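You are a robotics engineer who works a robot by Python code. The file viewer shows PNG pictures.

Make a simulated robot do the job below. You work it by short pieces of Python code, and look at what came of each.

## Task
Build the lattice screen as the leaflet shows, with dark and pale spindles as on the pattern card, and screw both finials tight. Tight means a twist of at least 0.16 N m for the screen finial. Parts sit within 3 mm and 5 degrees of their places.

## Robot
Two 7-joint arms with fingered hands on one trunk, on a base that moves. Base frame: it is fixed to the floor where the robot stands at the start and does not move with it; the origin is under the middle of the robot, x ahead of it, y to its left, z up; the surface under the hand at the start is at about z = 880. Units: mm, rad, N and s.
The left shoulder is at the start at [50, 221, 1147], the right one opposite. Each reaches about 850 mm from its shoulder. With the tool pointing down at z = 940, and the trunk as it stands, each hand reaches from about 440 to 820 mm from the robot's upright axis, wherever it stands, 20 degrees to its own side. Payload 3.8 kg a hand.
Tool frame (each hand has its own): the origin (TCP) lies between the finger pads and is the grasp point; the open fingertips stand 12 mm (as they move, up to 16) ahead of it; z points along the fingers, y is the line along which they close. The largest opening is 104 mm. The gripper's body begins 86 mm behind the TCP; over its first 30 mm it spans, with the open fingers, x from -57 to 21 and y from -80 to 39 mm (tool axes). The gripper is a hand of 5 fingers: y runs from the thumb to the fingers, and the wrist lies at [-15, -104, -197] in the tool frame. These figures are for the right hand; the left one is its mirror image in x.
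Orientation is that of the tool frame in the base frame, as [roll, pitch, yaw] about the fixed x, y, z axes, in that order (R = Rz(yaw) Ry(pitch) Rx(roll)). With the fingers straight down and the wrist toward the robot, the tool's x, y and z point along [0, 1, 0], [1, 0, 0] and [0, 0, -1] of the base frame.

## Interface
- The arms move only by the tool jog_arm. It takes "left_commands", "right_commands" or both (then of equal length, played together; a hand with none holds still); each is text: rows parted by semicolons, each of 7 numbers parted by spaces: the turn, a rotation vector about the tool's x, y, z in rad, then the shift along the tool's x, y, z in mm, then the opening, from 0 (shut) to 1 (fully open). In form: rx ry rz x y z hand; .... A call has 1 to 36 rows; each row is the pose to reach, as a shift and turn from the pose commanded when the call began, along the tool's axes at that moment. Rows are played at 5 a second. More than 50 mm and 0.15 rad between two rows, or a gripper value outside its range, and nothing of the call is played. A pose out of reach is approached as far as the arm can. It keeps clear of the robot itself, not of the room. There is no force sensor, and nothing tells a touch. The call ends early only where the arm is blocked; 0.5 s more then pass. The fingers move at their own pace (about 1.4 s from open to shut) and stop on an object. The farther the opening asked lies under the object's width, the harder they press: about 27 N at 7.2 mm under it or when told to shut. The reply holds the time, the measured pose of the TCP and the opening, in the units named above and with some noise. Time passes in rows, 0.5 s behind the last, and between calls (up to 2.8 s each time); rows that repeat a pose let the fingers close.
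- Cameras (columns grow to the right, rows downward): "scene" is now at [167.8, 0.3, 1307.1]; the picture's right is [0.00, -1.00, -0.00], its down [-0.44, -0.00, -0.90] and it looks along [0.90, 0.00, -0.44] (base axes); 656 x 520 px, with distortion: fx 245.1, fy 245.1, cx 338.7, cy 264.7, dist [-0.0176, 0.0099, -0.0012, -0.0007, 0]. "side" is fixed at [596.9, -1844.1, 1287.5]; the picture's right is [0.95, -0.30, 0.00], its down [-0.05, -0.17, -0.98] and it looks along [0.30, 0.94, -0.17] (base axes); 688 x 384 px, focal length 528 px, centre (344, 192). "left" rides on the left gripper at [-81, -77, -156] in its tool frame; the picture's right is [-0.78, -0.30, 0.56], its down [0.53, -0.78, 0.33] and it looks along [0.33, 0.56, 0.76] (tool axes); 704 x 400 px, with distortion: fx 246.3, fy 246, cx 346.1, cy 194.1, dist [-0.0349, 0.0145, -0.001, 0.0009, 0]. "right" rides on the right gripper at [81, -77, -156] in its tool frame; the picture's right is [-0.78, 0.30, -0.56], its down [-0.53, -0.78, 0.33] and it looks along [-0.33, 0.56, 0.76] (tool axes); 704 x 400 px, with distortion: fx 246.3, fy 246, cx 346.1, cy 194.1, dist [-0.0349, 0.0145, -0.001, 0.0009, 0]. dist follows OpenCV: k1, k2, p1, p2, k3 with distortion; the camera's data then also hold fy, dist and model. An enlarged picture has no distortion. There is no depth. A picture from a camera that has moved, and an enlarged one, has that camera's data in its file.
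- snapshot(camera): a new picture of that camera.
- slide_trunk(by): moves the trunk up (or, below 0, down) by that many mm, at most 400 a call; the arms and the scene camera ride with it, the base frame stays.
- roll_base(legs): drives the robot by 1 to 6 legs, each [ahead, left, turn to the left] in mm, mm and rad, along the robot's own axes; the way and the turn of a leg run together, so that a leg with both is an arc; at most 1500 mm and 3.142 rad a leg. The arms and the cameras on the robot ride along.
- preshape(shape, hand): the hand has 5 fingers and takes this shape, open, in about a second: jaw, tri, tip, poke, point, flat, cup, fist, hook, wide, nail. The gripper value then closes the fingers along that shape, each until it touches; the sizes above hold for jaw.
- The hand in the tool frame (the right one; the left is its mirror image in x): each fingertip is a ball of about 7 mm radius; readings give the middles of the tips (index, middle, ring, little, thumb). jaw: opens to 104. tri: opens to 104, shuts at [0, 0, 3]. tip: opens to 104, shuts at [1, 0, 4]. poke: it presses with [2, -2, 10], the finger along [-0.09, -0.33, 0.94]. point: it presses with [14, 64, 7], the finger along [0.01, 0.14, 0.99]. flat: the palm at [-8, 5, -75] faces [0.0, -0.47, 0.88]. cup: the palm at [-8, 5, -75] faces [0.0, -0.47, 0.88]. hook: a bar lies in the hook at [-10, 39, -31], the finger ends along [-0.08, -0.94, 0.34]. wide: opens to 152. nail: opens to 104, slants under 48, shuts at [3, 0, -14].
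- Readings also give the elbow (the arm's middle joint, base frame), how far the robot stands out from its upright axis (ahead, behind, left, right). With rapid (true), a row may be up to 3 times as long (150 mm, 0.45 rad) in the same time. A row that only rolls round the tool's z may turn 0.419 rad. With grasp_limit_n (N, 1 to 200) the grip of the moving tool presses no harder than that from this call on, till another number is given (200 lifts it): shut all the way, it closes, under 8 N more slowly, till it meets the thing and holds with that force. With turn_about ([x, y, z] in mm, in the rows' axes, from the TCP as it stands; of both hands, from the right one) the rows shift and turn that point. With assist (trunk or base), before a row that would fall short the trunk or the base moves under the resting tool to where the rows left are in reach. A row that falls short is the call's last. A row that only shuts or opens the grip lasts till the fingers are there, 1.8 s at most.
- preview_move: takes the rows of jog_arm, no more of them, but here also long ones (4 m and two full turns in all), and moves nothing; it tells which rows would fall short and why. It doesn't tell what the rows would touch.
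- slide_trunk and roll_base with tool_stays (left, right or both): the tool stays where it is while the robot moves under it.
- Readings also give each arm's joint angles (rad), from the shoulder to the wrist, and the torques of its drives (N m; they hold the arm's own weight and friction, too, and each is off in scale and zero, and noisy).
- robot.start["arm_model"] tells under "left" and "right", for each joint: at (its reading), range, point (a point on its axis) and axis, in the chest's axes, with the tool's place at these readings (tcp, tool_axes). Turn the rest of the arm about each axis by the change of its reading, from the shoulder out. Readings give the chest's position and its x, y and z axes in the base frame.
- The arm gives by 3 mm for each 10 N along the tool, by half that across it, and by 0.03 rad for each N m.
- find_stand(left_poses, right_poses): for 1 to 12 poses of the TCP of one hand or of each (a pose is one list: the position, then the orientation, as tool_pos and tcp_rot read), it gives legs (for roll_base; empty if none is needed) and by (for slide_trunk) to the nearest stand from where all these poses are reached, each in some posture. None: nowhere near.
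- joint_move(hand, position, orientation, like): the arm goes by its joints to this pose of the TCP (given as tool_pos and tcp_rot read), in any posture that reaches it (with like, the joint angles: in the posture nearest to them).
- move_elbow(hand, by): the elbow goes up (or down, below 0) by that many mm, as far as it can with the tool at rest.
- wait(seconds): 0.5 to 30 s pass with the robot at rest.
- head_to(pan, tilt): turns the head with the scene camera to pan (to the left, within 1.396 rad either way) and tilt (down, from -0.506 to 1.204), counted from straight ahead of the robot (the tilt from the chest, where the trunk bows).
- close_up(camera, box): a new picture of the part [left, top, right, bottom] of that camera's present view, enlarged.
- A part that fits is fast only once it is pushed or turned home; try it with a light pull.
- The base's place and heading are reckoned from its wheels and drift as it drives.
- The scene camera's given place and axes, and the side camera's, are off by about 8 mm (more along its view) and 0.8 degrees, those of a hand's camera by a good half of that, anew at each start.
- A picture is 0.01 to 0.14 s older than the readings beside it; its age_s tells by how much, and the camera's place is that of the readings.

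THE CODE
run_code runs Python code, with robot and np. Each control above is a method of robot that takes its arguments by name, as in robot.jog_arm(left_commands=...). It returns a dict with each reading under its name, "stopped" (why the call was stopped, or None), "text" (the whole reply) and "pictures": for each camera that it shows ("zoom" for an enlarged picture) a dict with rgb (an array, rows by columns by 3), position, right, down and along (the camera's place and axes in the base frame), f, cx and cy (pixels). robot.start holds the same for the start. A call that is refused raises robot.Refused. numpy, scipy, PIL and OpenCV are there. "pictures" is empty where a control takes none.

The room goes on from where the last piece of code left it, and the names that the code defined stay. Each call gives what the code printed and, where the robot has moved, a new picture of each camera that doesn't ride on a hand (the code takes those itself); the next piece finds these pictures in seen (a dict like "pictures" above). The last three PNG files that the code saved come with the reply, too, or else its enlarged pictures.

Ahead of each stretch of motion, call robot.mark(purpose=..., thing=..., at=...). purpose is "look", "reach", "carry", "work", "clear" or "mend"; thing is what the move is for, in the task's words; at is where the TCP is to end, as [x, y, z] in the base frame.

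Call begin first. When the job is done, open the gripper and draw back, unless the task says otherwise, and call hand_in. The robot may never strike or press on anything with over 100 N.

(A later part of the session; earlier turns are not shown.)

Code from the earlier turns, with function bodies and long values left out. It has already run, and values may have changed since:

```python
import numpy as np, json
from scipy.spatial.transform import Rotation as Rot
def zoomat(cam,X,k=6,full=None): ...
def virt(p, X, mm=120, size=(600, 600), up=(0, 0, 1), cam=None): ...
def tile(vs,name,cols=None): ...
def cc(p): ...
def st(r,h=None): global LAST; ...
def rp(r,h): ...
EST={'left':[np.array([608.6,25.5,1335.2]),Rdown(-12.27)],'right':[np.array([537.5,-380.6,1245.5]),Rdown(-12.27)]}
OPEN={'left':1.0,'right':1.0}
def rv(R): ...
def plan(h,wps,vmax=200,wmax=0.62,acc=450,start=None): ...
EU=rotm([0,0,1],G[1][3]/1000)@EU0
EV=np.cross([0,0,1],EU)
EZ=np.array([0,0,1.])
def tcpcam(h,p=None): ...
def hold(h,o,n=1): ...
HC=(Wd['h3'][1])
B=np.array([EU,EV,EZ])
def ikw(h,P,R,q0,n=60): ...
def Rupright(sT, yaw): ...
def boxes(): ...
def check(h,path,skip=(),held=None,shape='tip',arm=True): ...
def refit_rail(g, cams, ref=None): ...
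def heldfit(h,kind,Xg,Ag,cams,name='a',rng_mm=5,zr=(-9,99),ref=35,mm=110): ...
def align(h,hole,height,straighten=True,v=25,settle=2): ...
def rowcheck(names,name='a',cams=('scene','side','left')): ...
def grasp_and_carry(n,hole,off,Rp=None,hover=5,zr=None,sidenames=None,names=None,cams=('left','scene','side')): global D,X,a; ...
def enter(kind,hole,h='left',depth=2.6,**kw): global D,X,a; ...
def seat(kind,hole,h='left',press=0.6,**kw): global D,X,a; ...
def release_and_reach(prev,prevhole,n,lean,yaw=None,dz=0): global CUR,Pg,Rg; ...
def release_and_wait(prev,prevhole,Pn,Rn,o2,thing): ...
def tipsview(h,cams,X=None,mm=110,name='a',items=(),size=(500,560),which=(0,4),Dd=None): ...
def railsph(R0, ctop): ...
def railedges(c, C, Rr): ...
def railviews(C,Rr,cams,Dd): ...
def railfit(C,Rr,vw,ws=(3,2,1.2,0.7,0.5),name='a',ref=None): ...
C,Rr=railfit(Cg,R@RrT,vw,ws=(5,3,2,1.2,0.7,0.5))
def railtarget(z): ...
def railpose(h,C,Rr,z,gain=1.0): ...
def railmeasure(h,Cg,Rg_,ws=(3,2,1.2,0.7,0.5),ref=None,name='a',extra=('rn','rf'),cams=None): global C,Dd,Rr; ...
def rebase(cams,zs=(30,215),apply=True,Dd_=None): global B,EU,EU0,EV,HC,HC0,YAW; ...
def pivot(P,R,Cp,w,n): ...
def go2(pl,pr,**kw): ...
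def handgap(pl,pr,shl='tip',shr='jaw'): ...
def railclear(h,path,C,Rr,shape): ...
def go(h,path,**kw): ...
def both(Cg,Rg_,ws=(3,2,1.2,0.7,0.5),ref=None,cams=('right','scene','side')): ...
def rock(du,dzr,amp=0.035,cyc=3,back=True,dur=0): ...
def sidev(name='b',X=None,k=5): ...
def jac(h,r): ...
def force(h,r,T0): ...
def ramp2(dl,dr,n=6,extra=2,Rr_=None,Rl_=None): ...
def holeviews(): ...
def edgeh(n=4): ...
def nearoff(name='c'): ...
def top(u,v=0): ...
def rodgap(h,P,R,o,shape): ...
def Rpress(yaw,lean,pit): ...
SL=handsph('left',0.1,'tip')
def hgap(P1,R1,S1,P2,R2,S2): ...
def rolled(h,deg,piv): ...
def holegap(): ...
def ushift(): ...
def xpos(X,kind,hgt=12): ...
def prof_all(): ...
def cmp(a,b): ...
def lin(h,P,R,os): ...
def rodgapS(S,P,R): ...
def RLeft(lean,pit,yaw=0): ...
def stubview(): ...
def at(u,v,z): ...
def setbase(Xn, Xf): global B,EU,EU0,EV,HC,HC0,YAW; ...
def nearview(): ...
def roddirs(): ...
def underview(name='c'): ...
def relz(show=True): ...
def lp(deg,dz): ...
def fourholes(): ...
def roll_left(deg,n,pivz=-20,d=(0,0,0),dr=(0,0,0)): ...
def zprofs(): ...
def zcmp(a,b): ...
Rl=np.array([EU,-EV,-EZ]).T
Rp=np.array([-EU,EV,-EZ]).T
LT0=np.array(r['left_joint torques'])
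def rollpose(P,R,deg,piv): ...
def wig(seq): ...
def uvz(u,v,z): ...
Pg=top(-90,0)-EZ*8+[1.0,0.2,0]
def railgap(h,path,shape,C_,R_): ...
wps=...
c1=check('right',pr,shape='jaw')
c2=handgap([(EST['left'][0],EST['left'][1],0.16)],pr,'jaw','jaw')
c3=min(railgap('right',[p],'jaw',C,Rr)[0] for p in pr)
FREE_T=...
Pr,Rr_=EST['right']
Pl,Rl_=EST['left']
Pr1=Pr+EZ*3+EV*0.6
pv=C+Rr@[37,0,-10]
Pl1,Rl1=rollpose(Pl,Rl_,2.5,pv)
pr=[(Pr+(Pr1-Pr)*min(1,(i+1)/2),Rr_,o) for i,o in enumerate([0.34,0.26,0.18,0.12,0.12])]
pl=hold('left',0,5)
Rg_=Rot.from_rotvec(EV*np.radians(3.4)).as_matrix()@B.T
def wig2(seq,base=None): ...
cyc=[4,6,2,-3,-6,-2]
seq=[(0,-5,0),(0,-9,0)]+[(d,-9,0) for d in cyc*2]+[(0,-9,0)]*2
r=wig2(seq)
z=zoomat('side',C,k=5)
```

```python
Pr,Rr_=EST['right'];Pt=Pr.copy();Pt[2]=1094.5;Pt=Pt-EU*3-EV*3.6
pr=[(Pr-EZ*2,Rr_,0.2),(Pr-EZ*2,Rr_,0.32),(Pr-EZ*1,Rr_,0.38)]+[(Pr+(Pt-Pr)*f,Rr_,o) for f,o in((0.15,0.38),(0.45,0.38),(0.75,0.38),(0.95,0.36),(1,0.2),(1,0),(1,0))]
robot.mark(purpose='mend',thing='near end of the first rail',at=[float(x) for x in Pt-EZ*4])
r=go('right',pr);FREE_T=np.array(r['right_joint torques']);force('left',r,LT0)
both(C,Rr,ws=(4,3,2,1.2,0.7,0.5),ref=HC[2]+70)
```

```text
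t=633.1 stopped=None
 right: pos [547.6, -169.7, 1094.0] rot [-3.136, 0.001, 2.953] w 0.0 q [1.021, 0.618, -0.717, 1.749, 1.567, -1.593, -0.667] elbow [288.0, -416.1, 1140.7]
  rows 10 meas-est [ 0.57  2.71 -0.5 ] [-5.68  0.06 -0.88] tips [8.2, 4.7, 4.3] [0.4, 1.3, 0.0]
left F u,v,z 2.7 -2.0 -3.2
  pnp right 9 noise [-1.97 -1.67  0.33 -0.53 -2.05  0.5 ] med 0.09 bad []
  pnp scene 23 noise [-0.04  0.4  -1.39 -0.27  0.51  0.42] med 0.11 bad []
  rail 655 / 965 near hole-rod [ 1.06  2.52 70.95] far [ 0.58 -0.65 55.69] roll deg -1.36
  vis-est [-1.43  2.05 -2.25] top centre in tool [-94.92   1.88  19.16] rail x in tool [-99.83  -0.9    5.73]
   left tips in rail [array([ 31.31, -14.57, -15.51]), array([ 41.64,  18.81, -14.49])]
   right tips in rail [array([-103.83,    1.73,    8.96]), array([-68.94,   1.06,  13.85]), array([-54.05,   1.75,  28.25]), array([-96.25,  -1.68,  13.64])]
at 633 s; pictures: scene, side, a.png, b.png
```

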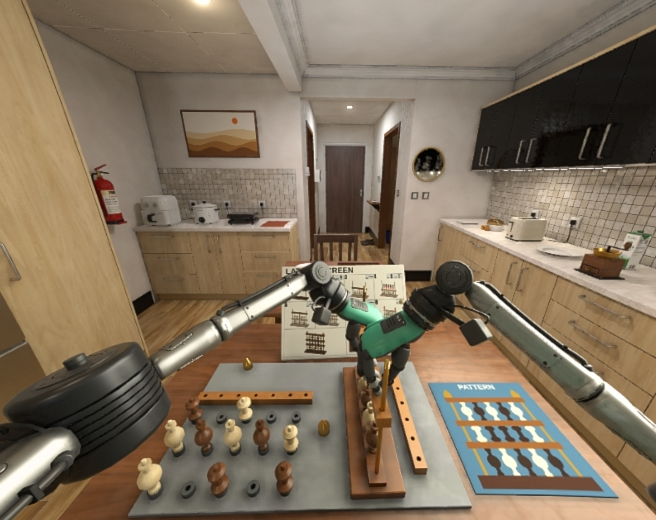

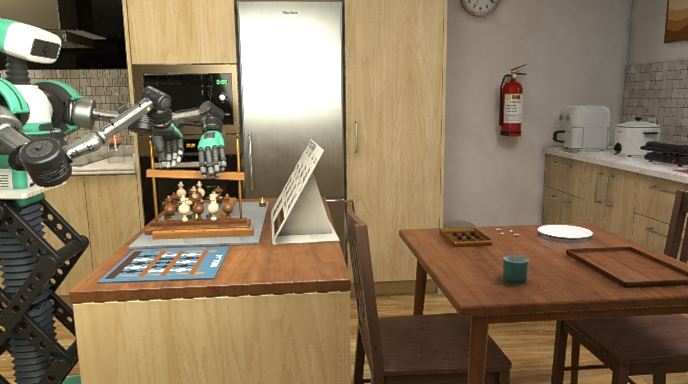

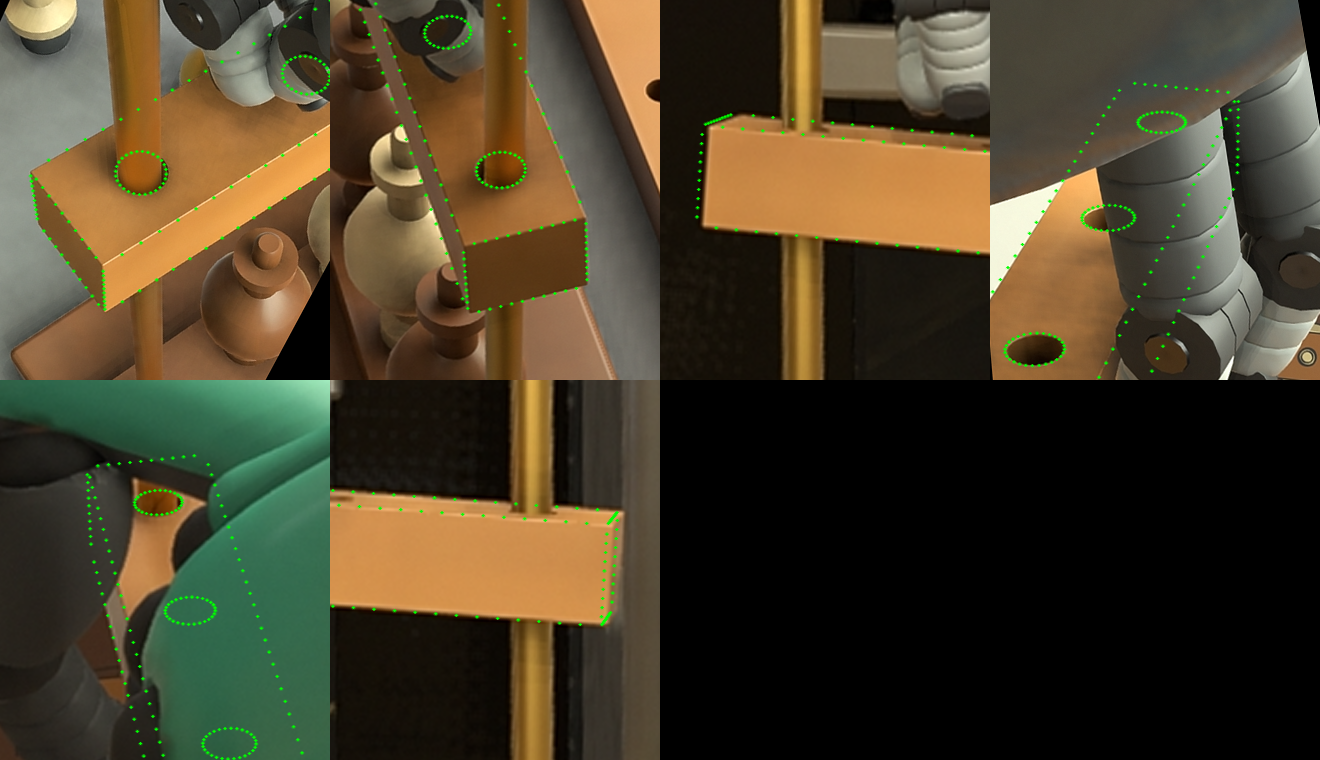

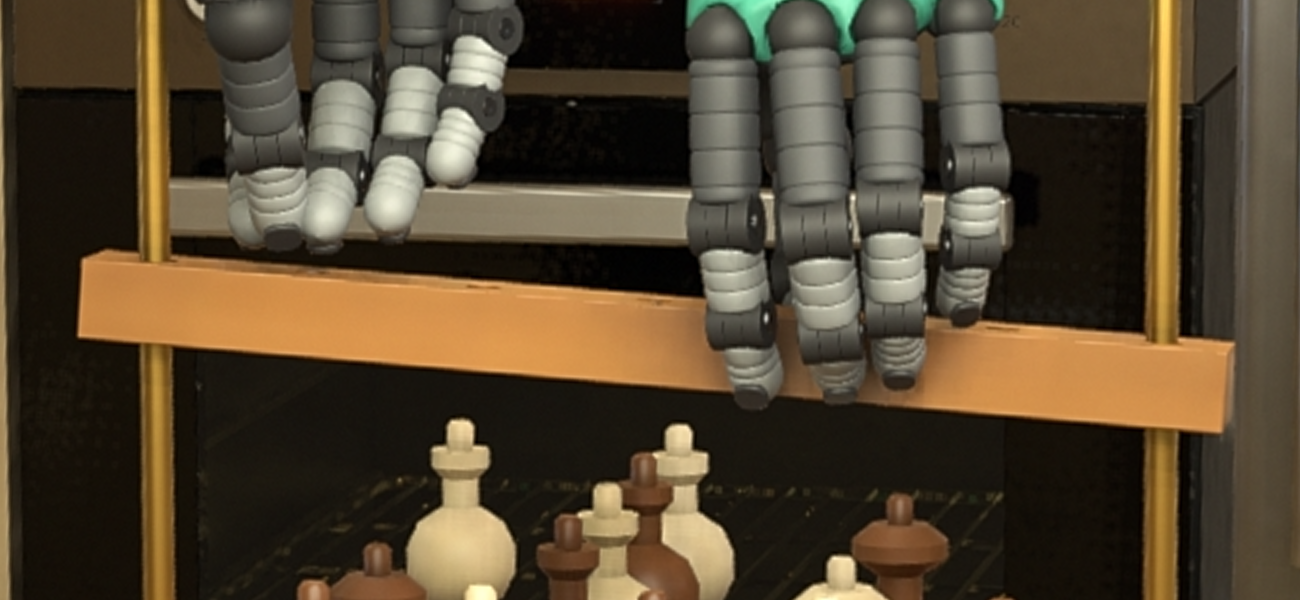

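```python
Pr,Rr_=EST['right'];Pl,Rl_=EST['left'];piv=Pl+Rl_@[0,-3,3]
pl=[];pr=[]
rows=[(0,0,2),(0,2,7),(0,4,12),(0,7,17),(0,9,21)]+[(d,11,22) for d in [5,8,4,-2,-7,-8,-3,3,8,8,3,-3,-7,-4,0,1,1]]
for d,zl,zr in rows:
    P,R=rollpose(Pl,Rl_,d,piv);pl.append((P-EZ*zl,R,0));pr.append((Pr-EV*1.5-EZ*zr,Rr_,0))
robot.mark(purpose='mend',thing='first rail, bound again',at=[float(x) for x in Pr-EZ*22])
r=go2(pl,pr);force('right',r,FREE_T);force('left',r,LT0);print(r['right_fingertips'],r['left_fingertips'])
z=zoomat('side',C,k=5);tile([virt(z,C,150,(1300,600),cam=cc(z))],'b')
```

```text
t=637.8 stopped=None
 left: pos [675.8, -196.4, 1057.0] rot [3.049, -0.087, -0.204] w 15.2 q [1.428, 0.15, -1.271, 0.904, 1.792, -1.141, -0.974] elbow [485.9, 165.1, 1217.6]
 right: pos [544.3, -171.0, 1088.2] rot [3.134, 0.007, 2.95] w 0.0 q [0.995, 0.627, -0.712, 1.751, 1.567, -1.574, -0.686] elbow [280.6, -421.4, 1142.8]
   left meas-est [-1.53 -1.58 11.98] [-18.43 -19.27  -3.3 ] torques [9.88, -1.16, 1.18, 1.06, -0.26, -0.66, 0.16]
   right meas-est [-2.45  2.88 15.7 ] [ 6.14 -8.31 -3.85] torques [1.5, 5.83, -4.68, -0.73, -1.86, -1.51, -0.52]
right F u,v,z -0.1 -1.8 -38.4
left F u,v,z -1.2 -2.5 -15.8
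[[6.3, 2.4, 2.7], [-8.3, 2.7, 3.3], [-26.9, 3.8, 1.4], [-42.6, 4.6, -12.1], [-2.0, 0.4, 1.2]] [[-5.9, 12.7, 4.0], [11.5, 13.4, 4.5], [27.6, 14.1, 0.8], [43.5, 8.3, -12.8], [1.2, -18.8, 1.8]]
at 638 s; pictures: scene, side, b.png
```

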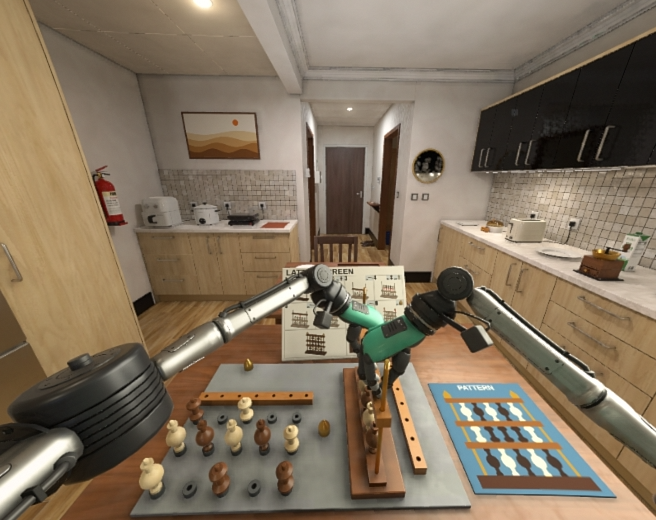

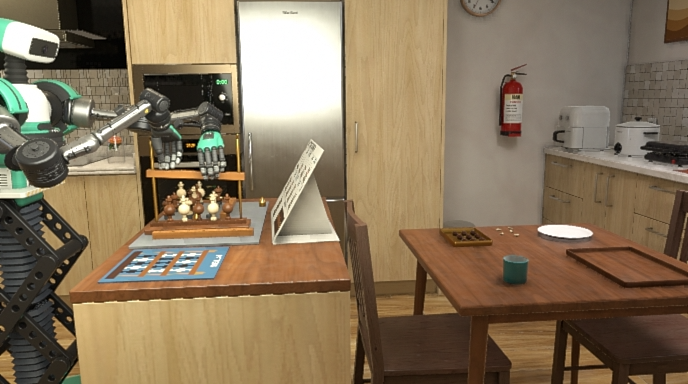

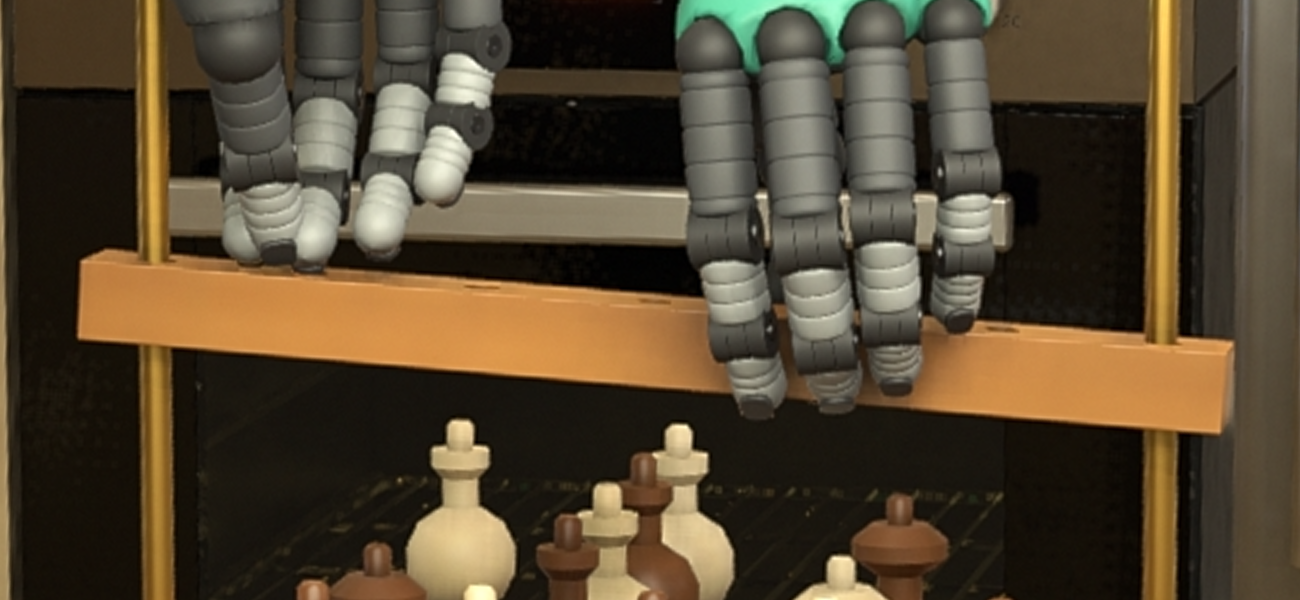

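```python
both(C,Rr,ws=(3,2,1.2,0.7,0.5),ref=HC[2]+70)
```

```text
pnp right 8 noise [-1.17 -1.65 -0.4   0.23 -1.5   0.21] med 0.09 bad []
  pnp scene 23 noise [-0.29  0.44 -1.26 -0.42  0.66  0.13] med 0.12 bad []
  rail 614 / 923 near hole-rod [ 1.02  2.92 70.74] far [ 0.55 -0.84 55.67] roll deg -0.18
  vis-est [-3.92  3.8  14.9 ] top centre in tool [-97.58   1.65  14.78] rail x in tool [-99.81  -1.15   5.99]
   left tips in rail [array([ 33.48, -14.94, -16.47]), array([ 40.6 ,  16.63, -16.03])]
   right tips in rail [array([-104.42,   -0.51,    5.83]), array([-71.37,   1.24,   9.13]), array([-56.52,   2.06,  23.56]), array([-96.2 ,  -2.44,   7.8 ])]
at 638 s; pictures: a.png, b.png
```

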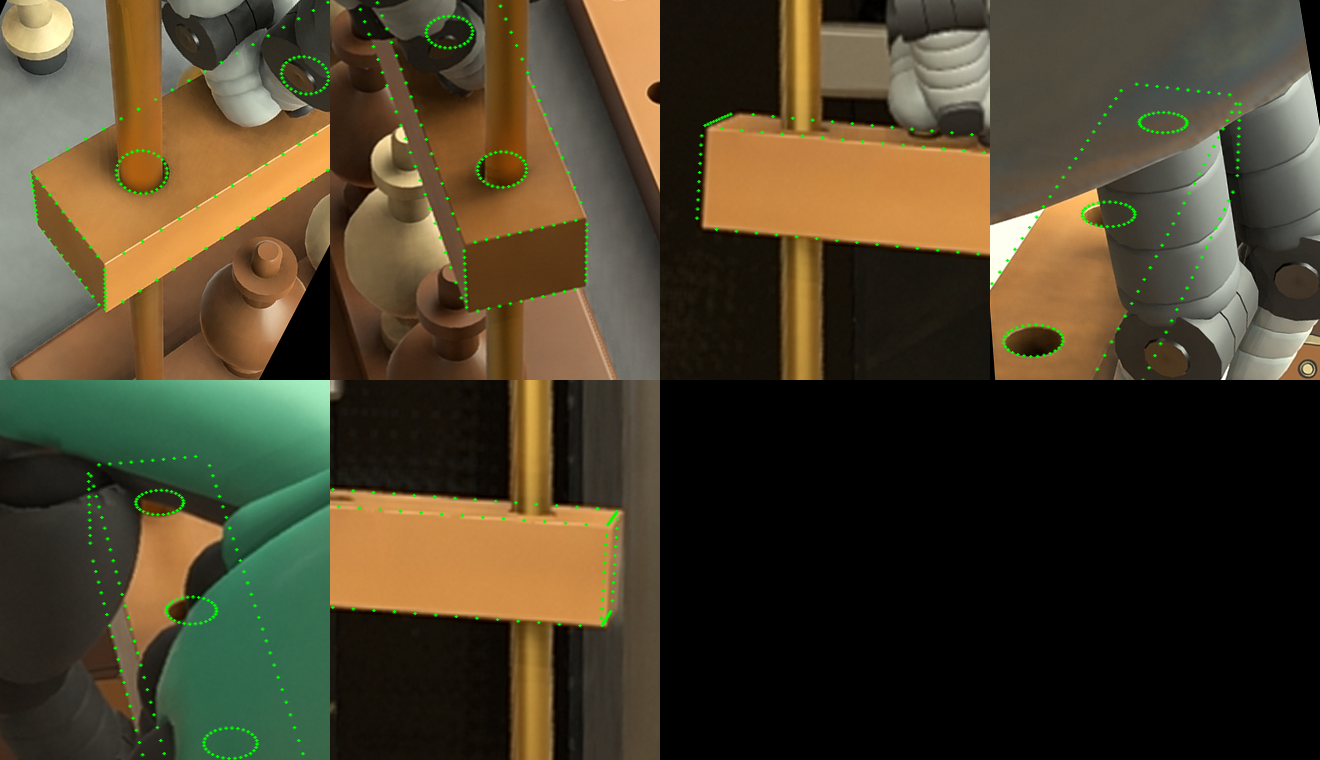

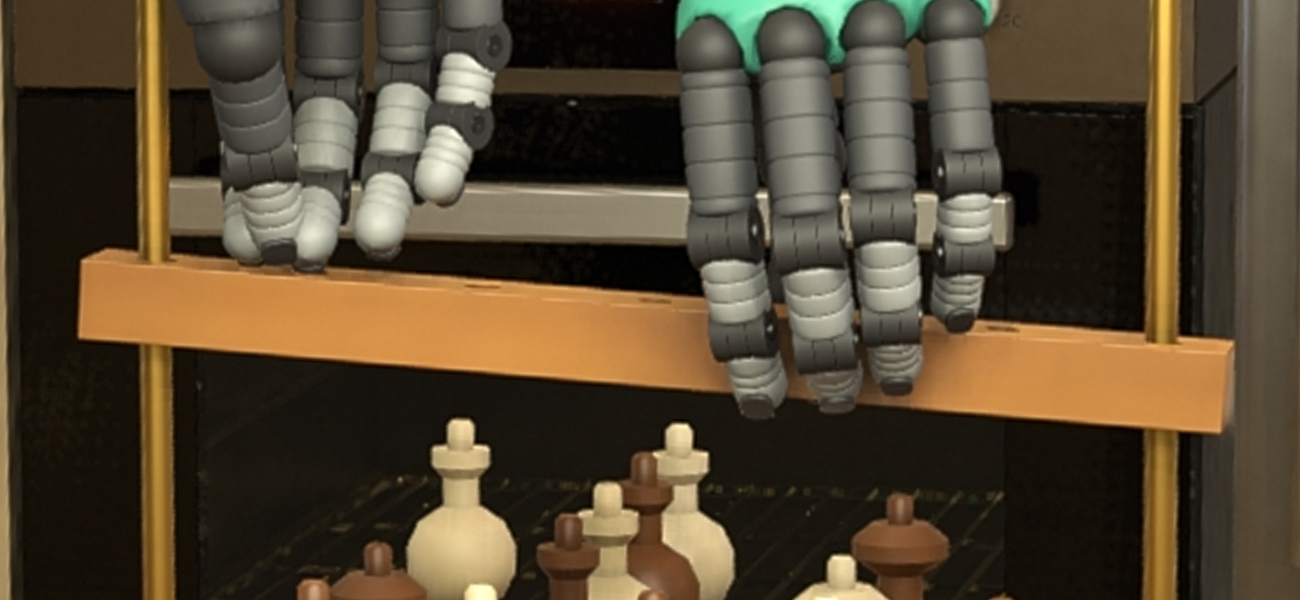

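```python
PL0,RL0=rollpose(EST['left'][0],EST['left'][1],-1,piv-EZ*11);PIV=PL0+RL0@[0,-3,3]+EZ*12
PR0=EST['right'][0].copy()
for d in(14,-13):
    P,R=rollpose(PL0,RL0,d,PIV);print(ikw('left',P,R,np.array(LAST['left_joint angles'])));g=handgap([(P+EZ*12,R,0.15)],[(rp(r,'right')[0],Rp,0)],'jaw','jaw');print(rodgapS(SL,P,R))
def wig3(seq):
    pl=[];pr=[]
    for d,zl,zr in seq:
        P,R=rollpose(PL0,RL0,d,PIV);pl.append((P-EZ*zl,R,0));pr.append((PR0-EZ*zr,EST['right'][1],0))
    r=go2(pl,pr);force('right',r,FREE_T);force('left',r,LT0);print(r['right_fingertips'],r['left_fingertips']);return r
r=wig3([(5,0,2),(10,1,4),(14,2,4),(14,2,4),(14,2,4)])
both(C,Rr,ws=(3,2,1.2,0.7,0.5),ref=HC[2]+70)
```

```text
(array([ 1.47, -0.04, -1.23,  0.67,  1.57, -1.33, -0.96]), 0.0, 0.36, array([ 466.55,  113.43, 1232.84]))
  hand gap (24.6, 0, (np.int64(71), np.int64(60)))
(32.4, 56)
(array([ 1.18,  0.15, -0.9 ,  0.94,  1.66, -1.17, -1.08]), 0.0, 0.56, array([ 464.54,  177.  , 1159.6 ]))
  hand gap (50.5, 0, (np.int64(51), np.int64(48)))
(30.7, 43)
t=638.9 stopped=None
 left: pos [676.0, -197.6, 1057.0] rot [-3.016, -0.092, -0.231] w 14.8 q [1.52, 0.007, -1.356, 0.745, 1.705, -1.255, -0.934] elbow [477.0, 124.2, 1245.1]
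 right: pos [544.4, -170.6, 1088.0] rot [3.127, 0.006, 2.951] w 0.0 q [0.993, 0.625, -0.712, 1.747, 1.567, -1.571, -0.689] elbow [280.7, -416.9, 1139.0]
   left meas-est [-1.76 -4.99 14.33] [-29.3  -24.73  -3.26] torques [8.84, 1.84, 0.1, 0.27, -0.66, -1.93, 0.37]
   right meas-est [-2.35  3.28 19.5 ] [13.2  -8.64 -2.83] torques [-1.75, 7.44, -7.33, -2.0, -2.76, -2.0, -0.7]
right F u,v,z 0.5 -3.3 -46.3
left F u,v,z -4.7 5.7 -16.8
[[5.5, 2.6, 3.2], [-8.3, 2.7, 3.3], [-26.9, 3.8, 1.4], [-42.6, 4.6, -12.1], [-1.2, 1.9, 0.1]] [[-6.5, 12.2, 4.3], [11.8, 12.3, 2.3], [28.1, 11.9, -0.2], [42.9, 6.7, -13.6], [0.8, -20.9, 3.0]]
  pnp right 8 noise [-1.93 -1.33 -0.07 -0.35 -1.76  0.83] med 0.11 bad []
  pnp scene 21 noise [ 0.06  0.29 -1.41 -0.26  0.66  0.17] med 0.11 bad []
  rail 672 / 1131 near hole-rod [ 1.13  3.31 70.66] far [ 0.66 -0.68 55.65] roll deg 0.76
  vis-est [-3.85  3.81 18.93] top centre in tool [-97.61   1.45  14.88] rail x in tool [-99.81  -1.33   5.97]
   left tips in rail [array([ 32.02, -15.24, -20.81]), array([ 39.33,  17.31, -14.71])]
   right tips in rail [array([-103.62,   -0.21,    5.5 ]), array([-71.41,   1.42,   9.23]), array([-56.55,   2.43,  23.64]), array([-97.11,  -0.82,   9.  ])]
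at 639 s; pictures: scene, side, a.png, b.png
```

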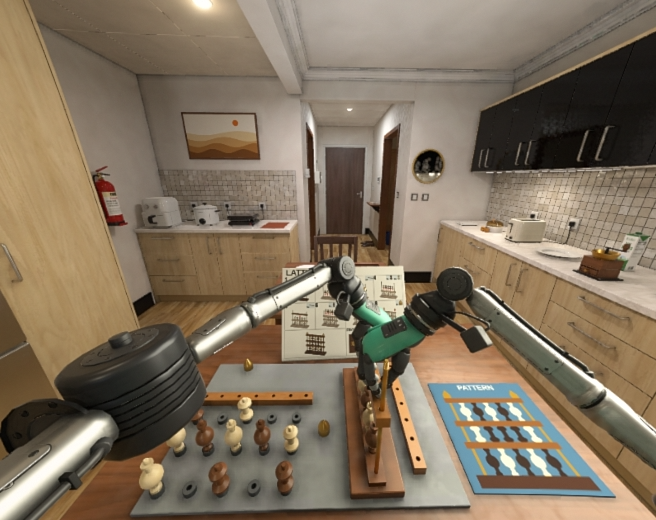

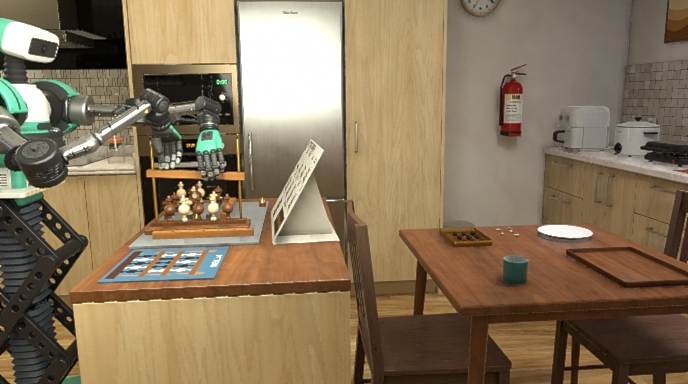

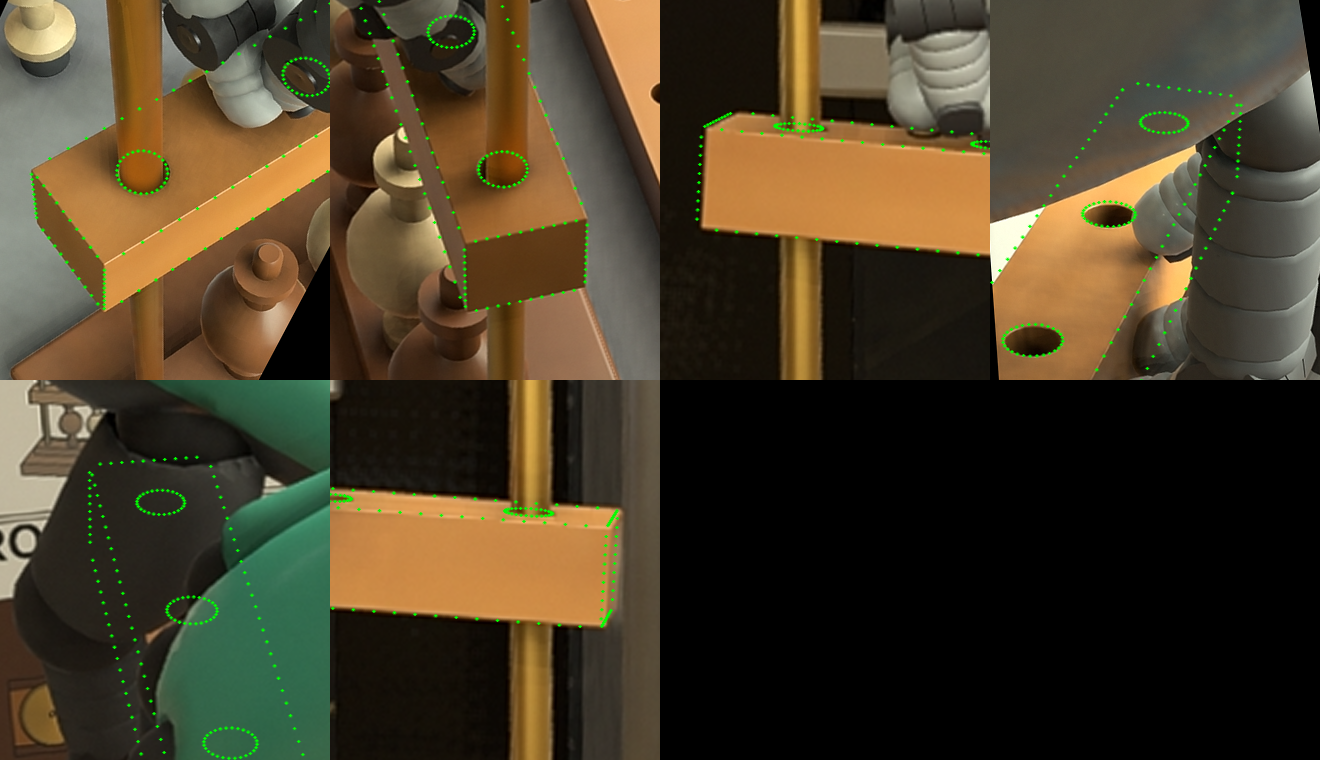

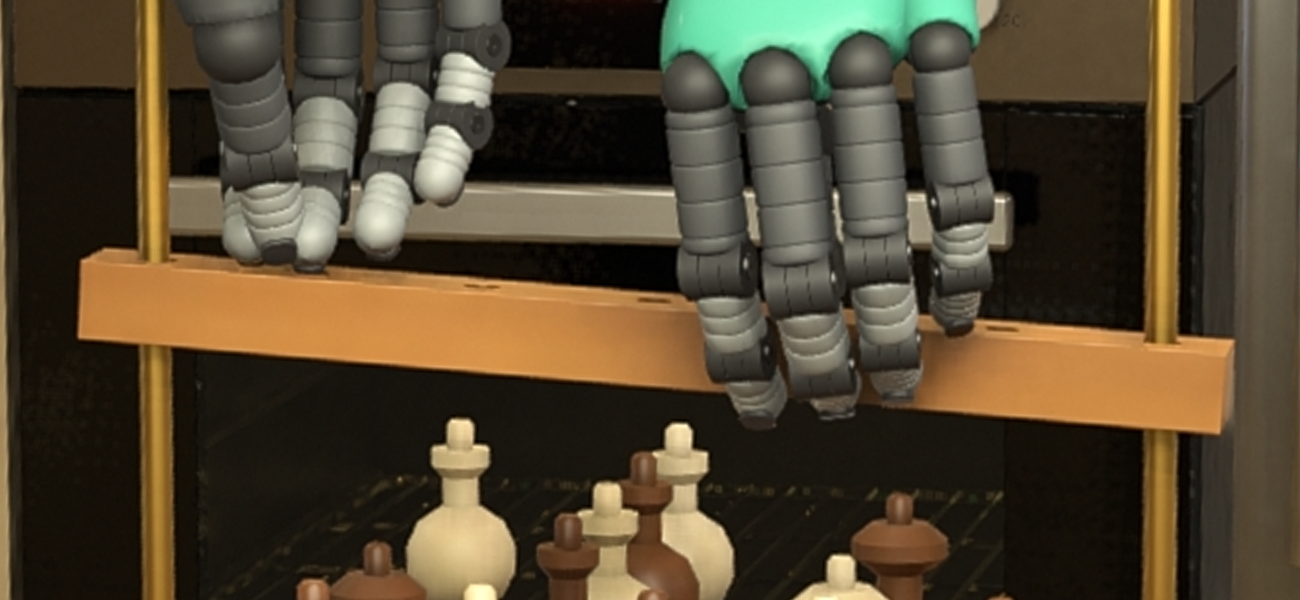

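```python
r=wig3([(d,2,6) for d in[9,2,-5,-11,-13,-9,-2,5,10,11,6,-1,-8,-13,-13,-13]])
z=zoomat('side',C,k=5);tile([virt(z,C,150,(1300,600),cam=cc(z))],'b')
if rp(r,'right')[0][2]>1084: both(C,Rot.from_rotvec(EU*np.radians(-3)).as_matrix()@Rr,ws=(3,2,1.2,0.7,0.5),ref=HC[2]+70)
```

```text
t=642.3 stopped=None
 left: pos [673.8, -199.3, 1038.5] rot [2.814, -0.064, -0.179] w 11.5 q [1.271, 0.227, -1.15, 0.967, 1.904, -1.038, -1.115] elbow [478.1, 189.8, 1179.4]
 right: pos [546.3, -168.8, 1089.4] rot [3.126, 0.004, 2.951] w 0.0 q [0.991, 0.627, -0.71, 1.754, 1.569, -1.569, -0.688] elbow [281.4, -414.1, 1140.4]
   left meas-est [-3.21 -2.67 -5.4 ] [-5.35 -2.52 -7.27] torques [33.0, -2.7, 17.4, 6.78, 3.68, 3.22, 0.21]
   right meas-est [-0.45  5.08 22.9 ] [14.56 -6.86 -2.84] torques [-3.7, 8.96, -8.95, -4.34, -3.65, -2.33, -0.87]
right F u,v,z 4.3 -4.7 -53.0
left F u,v,z 2.4 -1.7 24.7
[[6.5, 2.5, 2.7], [-9.5, 3.0, 3.0], [-26.9, 3.8, 1.4], [-42.6, 4.6, -12.1], [-1.2, 1.9, 0.1]] [[-2.0, 5.8, 2.3], [10.6, 4.5, 1.3], [26.1, 11.0, 0.1], [44.4, 16.2, -12.2], [-0.6, -9.1, -0.6]]
  pnp right 8 noise [-1.25 -1.44 -0.38  0.49 -3.62 -0.42] med 0.08 bad []
  pnp scene 23 noise [-0.12  0.45 -0.98 -0.47  0.79  0.49] med 0.14 bad []
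  rail 562 / 812 near hole-rod [ 1.35  1.48 70.71] far [ 0.91 -0.89 55.91] roll deg -3.64
  vis-est [-3.23  4.72 20.32] top centre in tool [-97.43   0.81  13.94] rail x in tool [-99.83  -0.84   5.68]
   left tips in rail [array([ 36.79,  -9.85, -34.27]), array([ 38.16,   5.31, -35.21])]
   right tips in rail [array([-104.41,    0.4 ,    5.36]), array([-71.15,   1.73,   8.67]), array([-56.25,   1.54,  23.07]), array([-96.86,  -0.37,   8.34])]
at 642 s; pictures: scene, side, a.png, b.png
```

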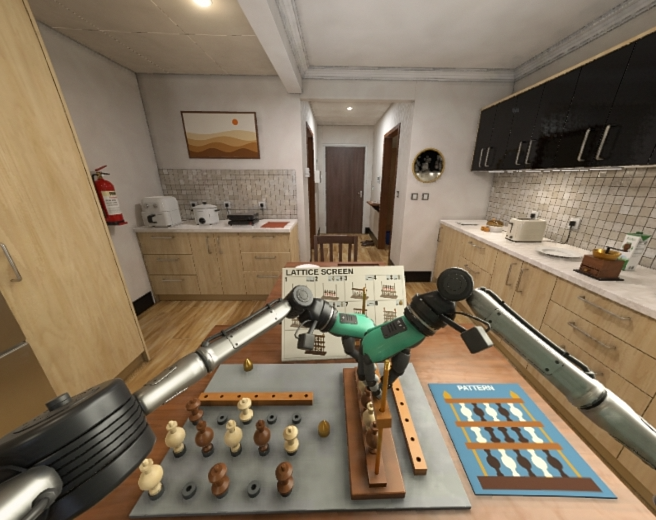

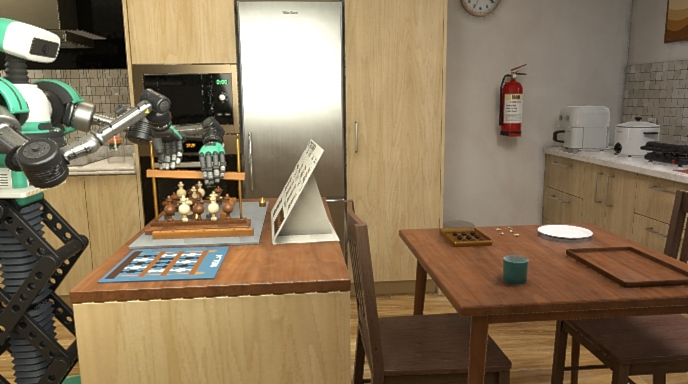

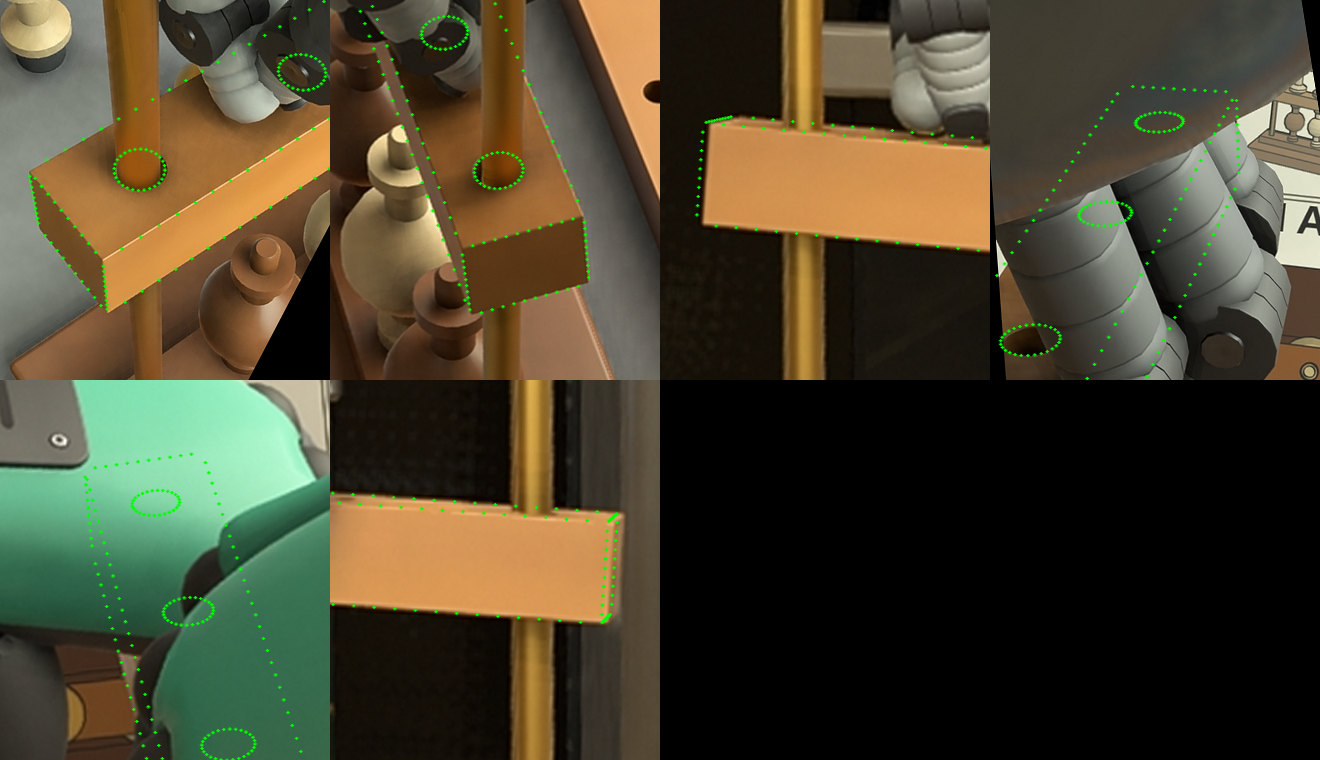

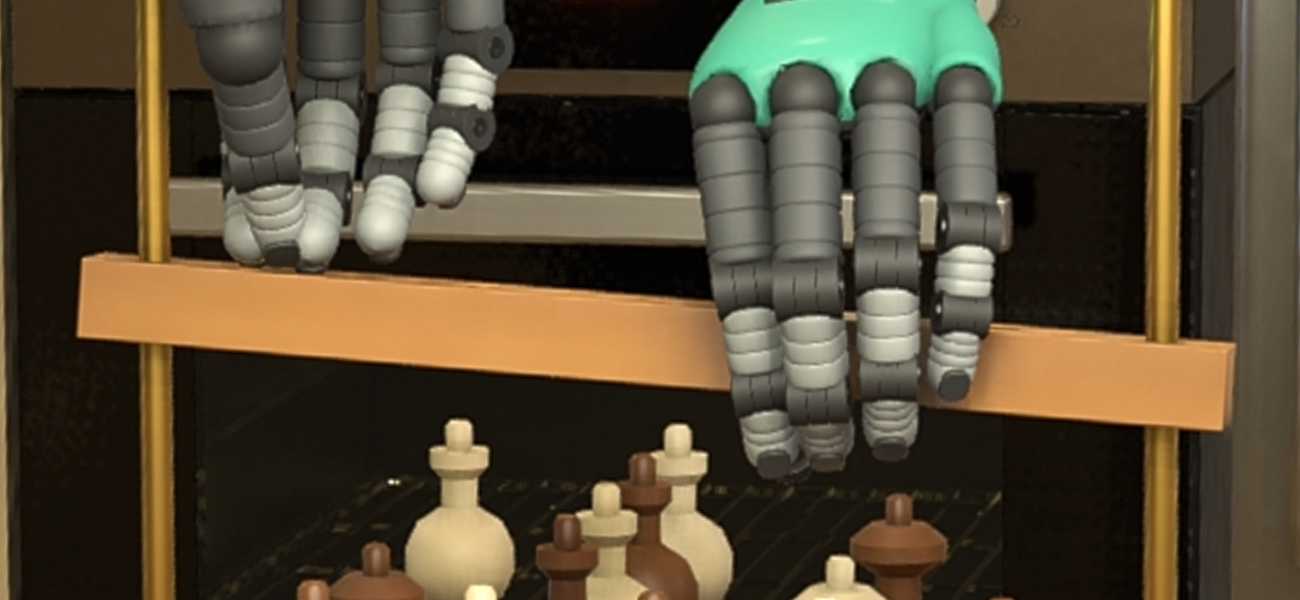

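```python
Pv,Rv=tcpcam('left');offL=rp(r,'left')[0]-Pv;print('offL',offL)
Cb=C.copy()
def railpt(u,v,z): return C+Rr[:,0]*u+np.cross(EZ,Rr[:,0])/np.linalg.norm(Rr[:2,0])*v+EZ*z
EUr=np.r_[Rr[:2,0],0];EUr/=np.linalg.norm(EUr);EVr=np.cross(EZ,EUr);print(np.degrees(np.arctan2(EUr[1],EUr[0])))
RLn=Rot.from_rotvec(-EU*np.radians(1.5)).as_matrix()@Rl
PLn=railpt(42,-2.5,-4.5)+offL-np.array([-0.8,-1,1.0]);print(PLn)
Pl,Rl_=EST['left'];Pr,Rr_=EST['right']
pl=[(Pl-EZ*3,Rl_,0.2),(Pl-EZ*5,Rl_,0.36),(Pl-EZ*5,Rl_,0.42)]
P0_,R0_=pl[-1][:2];w=rv(RLn@R0_.T)
pl+=[(P0_+(PLn-P0_)*f,Rot.from_rotvec(w*f).as_matrix()@R0_,0.42) for f in(0.15,0.4,0.65,0.88,1,1,1)]
Pt=PR0+EZ*22.5+EU*2.5+EV*1.5
pr=[(Pr,Rr_,0)]*2+[(Pr+(Pt-Pr)*np.array([g,g,f]),Rr_,o) for f,g,o in((0.15,0,0),(0.4,0,0),(0.7,0,0),(0.92,0.3,0),(1,1,0.035),(1,1,0.035),(1,1,0.035),(1,1,0.035))]
print([railgap('left',[p],'jaw',C,Rr)[0] for p in pl]);handgap(pl,pr,'jaw','jaw')
robot.mark(purpose='mend',thing='first rail, bound again',at=[float(x) for x in PLn])
r=go2(pl,pr);FREE_T=np.array(r['right_joint torques']);LT0=np.array(r['left_joint torques']);print(r['right_fingertips'])
both(C,Rr,ws=(3,2,1.2,0.7,0.5),ref=HC[2]+70)
```

```text
offL [-0.43 -0.09  0.9 ]
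-11.240679586396446
[ 680.41 -196.15 1065.79]
[-6.2, 1.7, 4.7, 5.8, 7.6, 8.0, 8.2, 8.2, 8.2, 8.2]
  hand gap (39.6, 7, (np.int64(71), np.int64(60)))
t=645.1 stopped=None
 left: pos [680.9, -198.2, 1067.5] rot [3.111, -0.002, -0.188] w 44.2 q [1.484, 0.047, -1.257, 0.723, 1.798, -1.26, -0.963] elbow [480.5, 133.6, 1237.9]
 right: pos [549.1, -170.9, 1095.8] rot [-3.137, 0.0, 2.952] w 1.8 q [1.021, 0.613, -0.716, 1.74, 1.564, -1.597, -0.672] elbow [286.7, -414.0, 1142.8]
   left meas-est [ 0.49 -2.05  1.71] [-4.71 -1.14 -0.28] torques [19.79, -1.06, 5.95, 2.43, 0.71, 0.52, -0.03]
   right meas-est [-0.39  1.97  0.8 ] [-4.51  0.86 -1.87] torques [18.57, 2.21, 8.87, 4.17, 0.49, 0.56, -0.21]
[[5.7, 9.2, 3.7], [-11.8, 9.0, 4.2], [-27.5, 9.1, -0.5], [-41.5, 10.8, -10.8], [-0.5, -8.7, 3.3]]
  pnp right 9 noise [-1.41 -1.2   0.21 -0.95 -2.6   0.6 ] med 0.07 bad []
  pnp scene 22 noise [ 0.04  0.41 -1.27 -0.42  0.43  0.51] med 0.11 bad []
  rail 685 / 952 near hole-rod [ 1.24  2.16 70.98] far [ 0.79 -0.8  55.91] roll deg -1.72
  vis-est [-1.4   1.5  -1.72] top centre in tool [-92.48   2.26  20.01] rail x in tool [-99.84  -0.84   5.59]
   left tips in rail [array([ 38.45, -32.05,  -7.09]), array([42.78, 26.29, -6.44])]
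   right tips in rail [array([-98.99,   5.85,  10.94]), array([-66.08,   5.88,  16.99]), array([-52.69,   7.43,  28.1 ]), array([-92.68, -12.01,  11.26])]
at 645 s; pictures: scene, side, a.png, b.png
```

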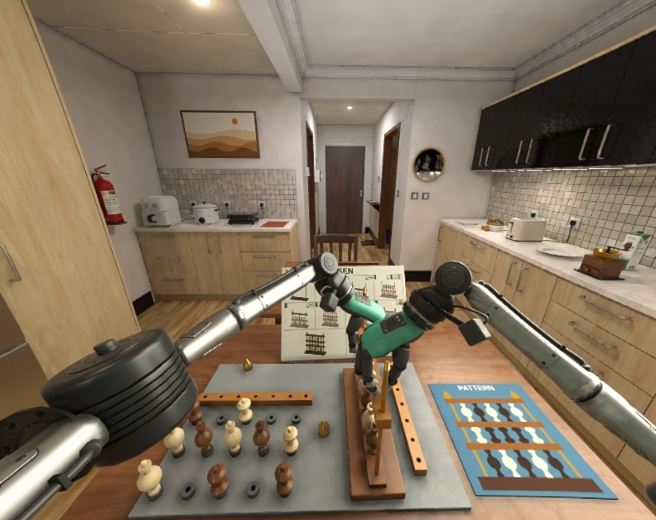

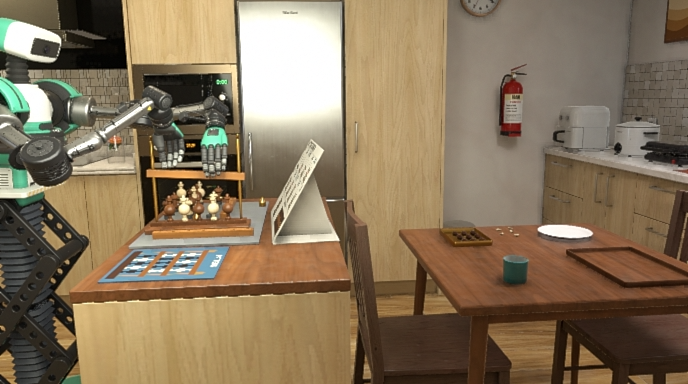

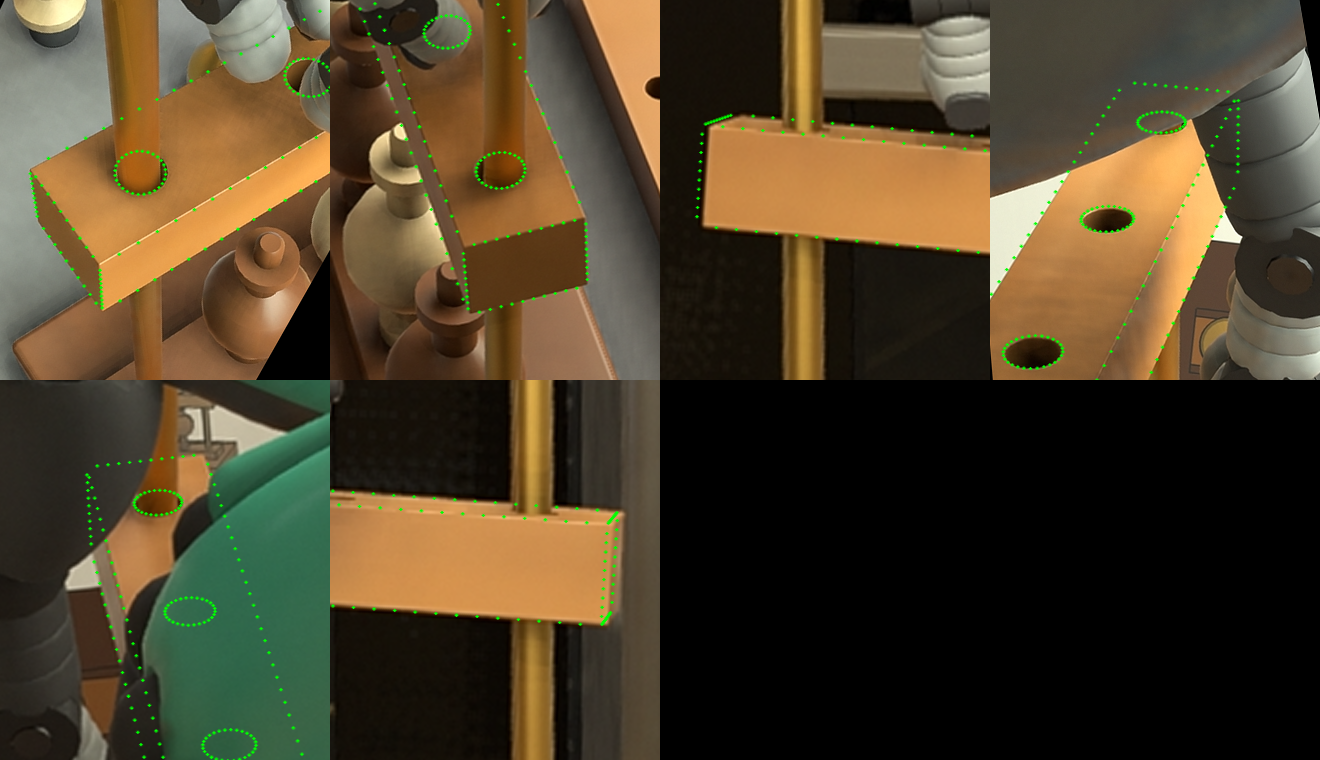

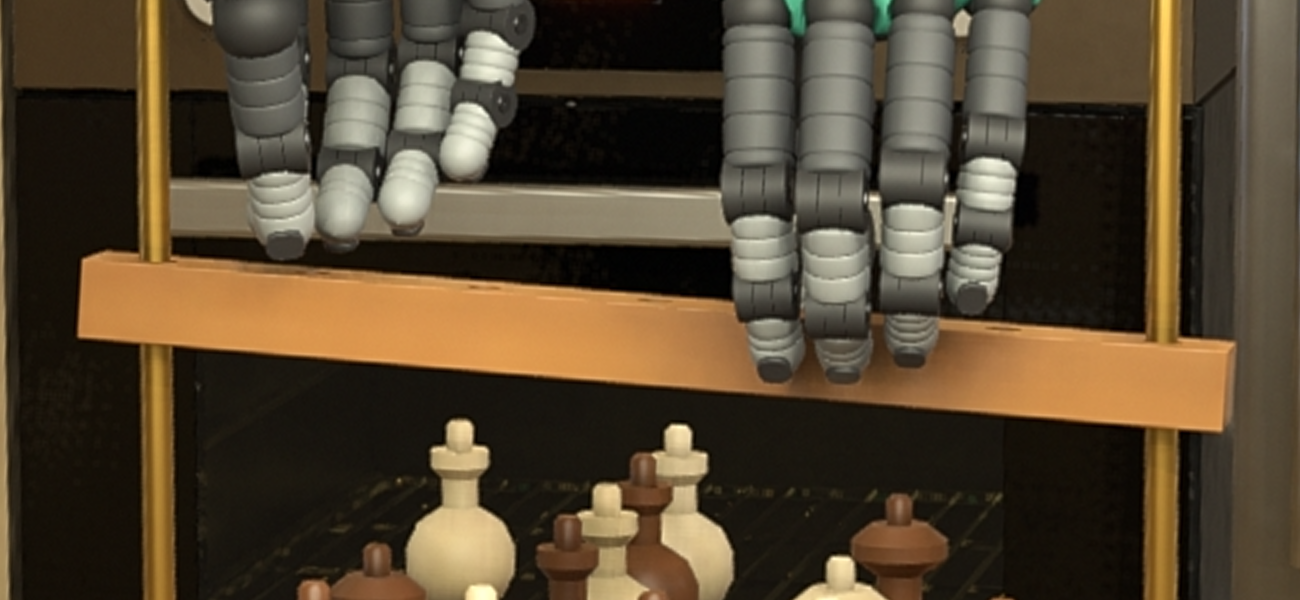

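```python
PL0,RL0=EST['left'][0].copy(),EST['left'][1].copy();PIV=PL0+RL0@[0,-3,3]
PR0,RR0=EST['right'][0]+EV*1.8,EST['right'][1].copy()
def wig4(seq):
    pl=[];pr=[]
    for dl,zl,ol,dr,zr in seq:
        P,R=rollpose(PL0,RL0,dl,PIV);pl.append((P-EZ*zl,R,ol))
        P,R=rollpose(PR0,RR0,dr,PR0+RR0@[0,0,10]);pr.append((P-EZ*zr,R,0.035))
    r=go2(pl,pr);force('right',r,FREE_T);force('left',r,LT0);print(r['right_fingertips'],r['left_fingertips']);return r
robot.mark(purpose='mend',thing='first rail, bound again',at=[float(x) for x in PR0-EZ*20])
r=wig4([(0,0,0.3,0,2),(0,0,0.18,1,6),(0,0,0.05,2,10),(0,0,0,3,14),(3,3,0,4,18),(6,7,0,5,22),(9,11,0,6,25),(11,14,0,7,27),(11,14,0,7,27),(11,14,0,7,27),(11,14,0,7,27)])
z=zoomat('side',C,k=5);tile([virt(z,C,150,(1300,600),cam=cc(z))],'b')
if rp(r,'right')[0][2]>1084: both(C,Rot.from_rotvec(EU*np.radians(2)).as_matrix()@Rr,ws=(3,2,1.2,0.7,0.5),ref=HC[2]+70)
```

```text
t=647.8 stopped=None
 left: pos [680.0, -200.0, 1053.8] rot [-2.983, -0.003, -0.197] w 11.7 q [1.573, -0.12, -1.428, 0.494, 1.824, -1.323, -0.991] elbow [465.7, 89.5, 1258.2]
 right: pos [550.3, -171.0, 1068.7] rot [3.027, 0.003, 2.942] w 4.5 q [0.902, 0.658, -0.674, 1.756, 1.609, -1.478, -0.757] elbow [258.1, -422.3, 1123.6]
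   left meas-est [-0.27 -3.33  2.62] [-7.14 -0.63  2.13] torques [19.87, 1.87, 4.25, 0.83, 0.07, 0.4, -0.06]
   right meas-est [0.72 1.3  0.77] [-7.64 -0.64 -4.63] torques [16.19, 2.72, 8.57, 4.47, 0.58, 0.62, -0.24]
right F u,v,z -1.9 -0.6 -2.5
left F u,v,z 1.8 4.3 -0.9
[[5.7, 9.2, 3.7], [-10.9, 7.6, 4.6], [-27.5, 9.1, -0.5], [-42.5, 12.0, -12.9], [0.7, -10.3, 2.7]] [[-11.0, 11.4, 4.5], [11.0, 12.9, 3.5], [28.2, 11.8, 0.5], [41.2, 8.6, -12.1], [-0.9, -22.3, 2.4]]
at 648 s; pictures: scene, side, b.png
```

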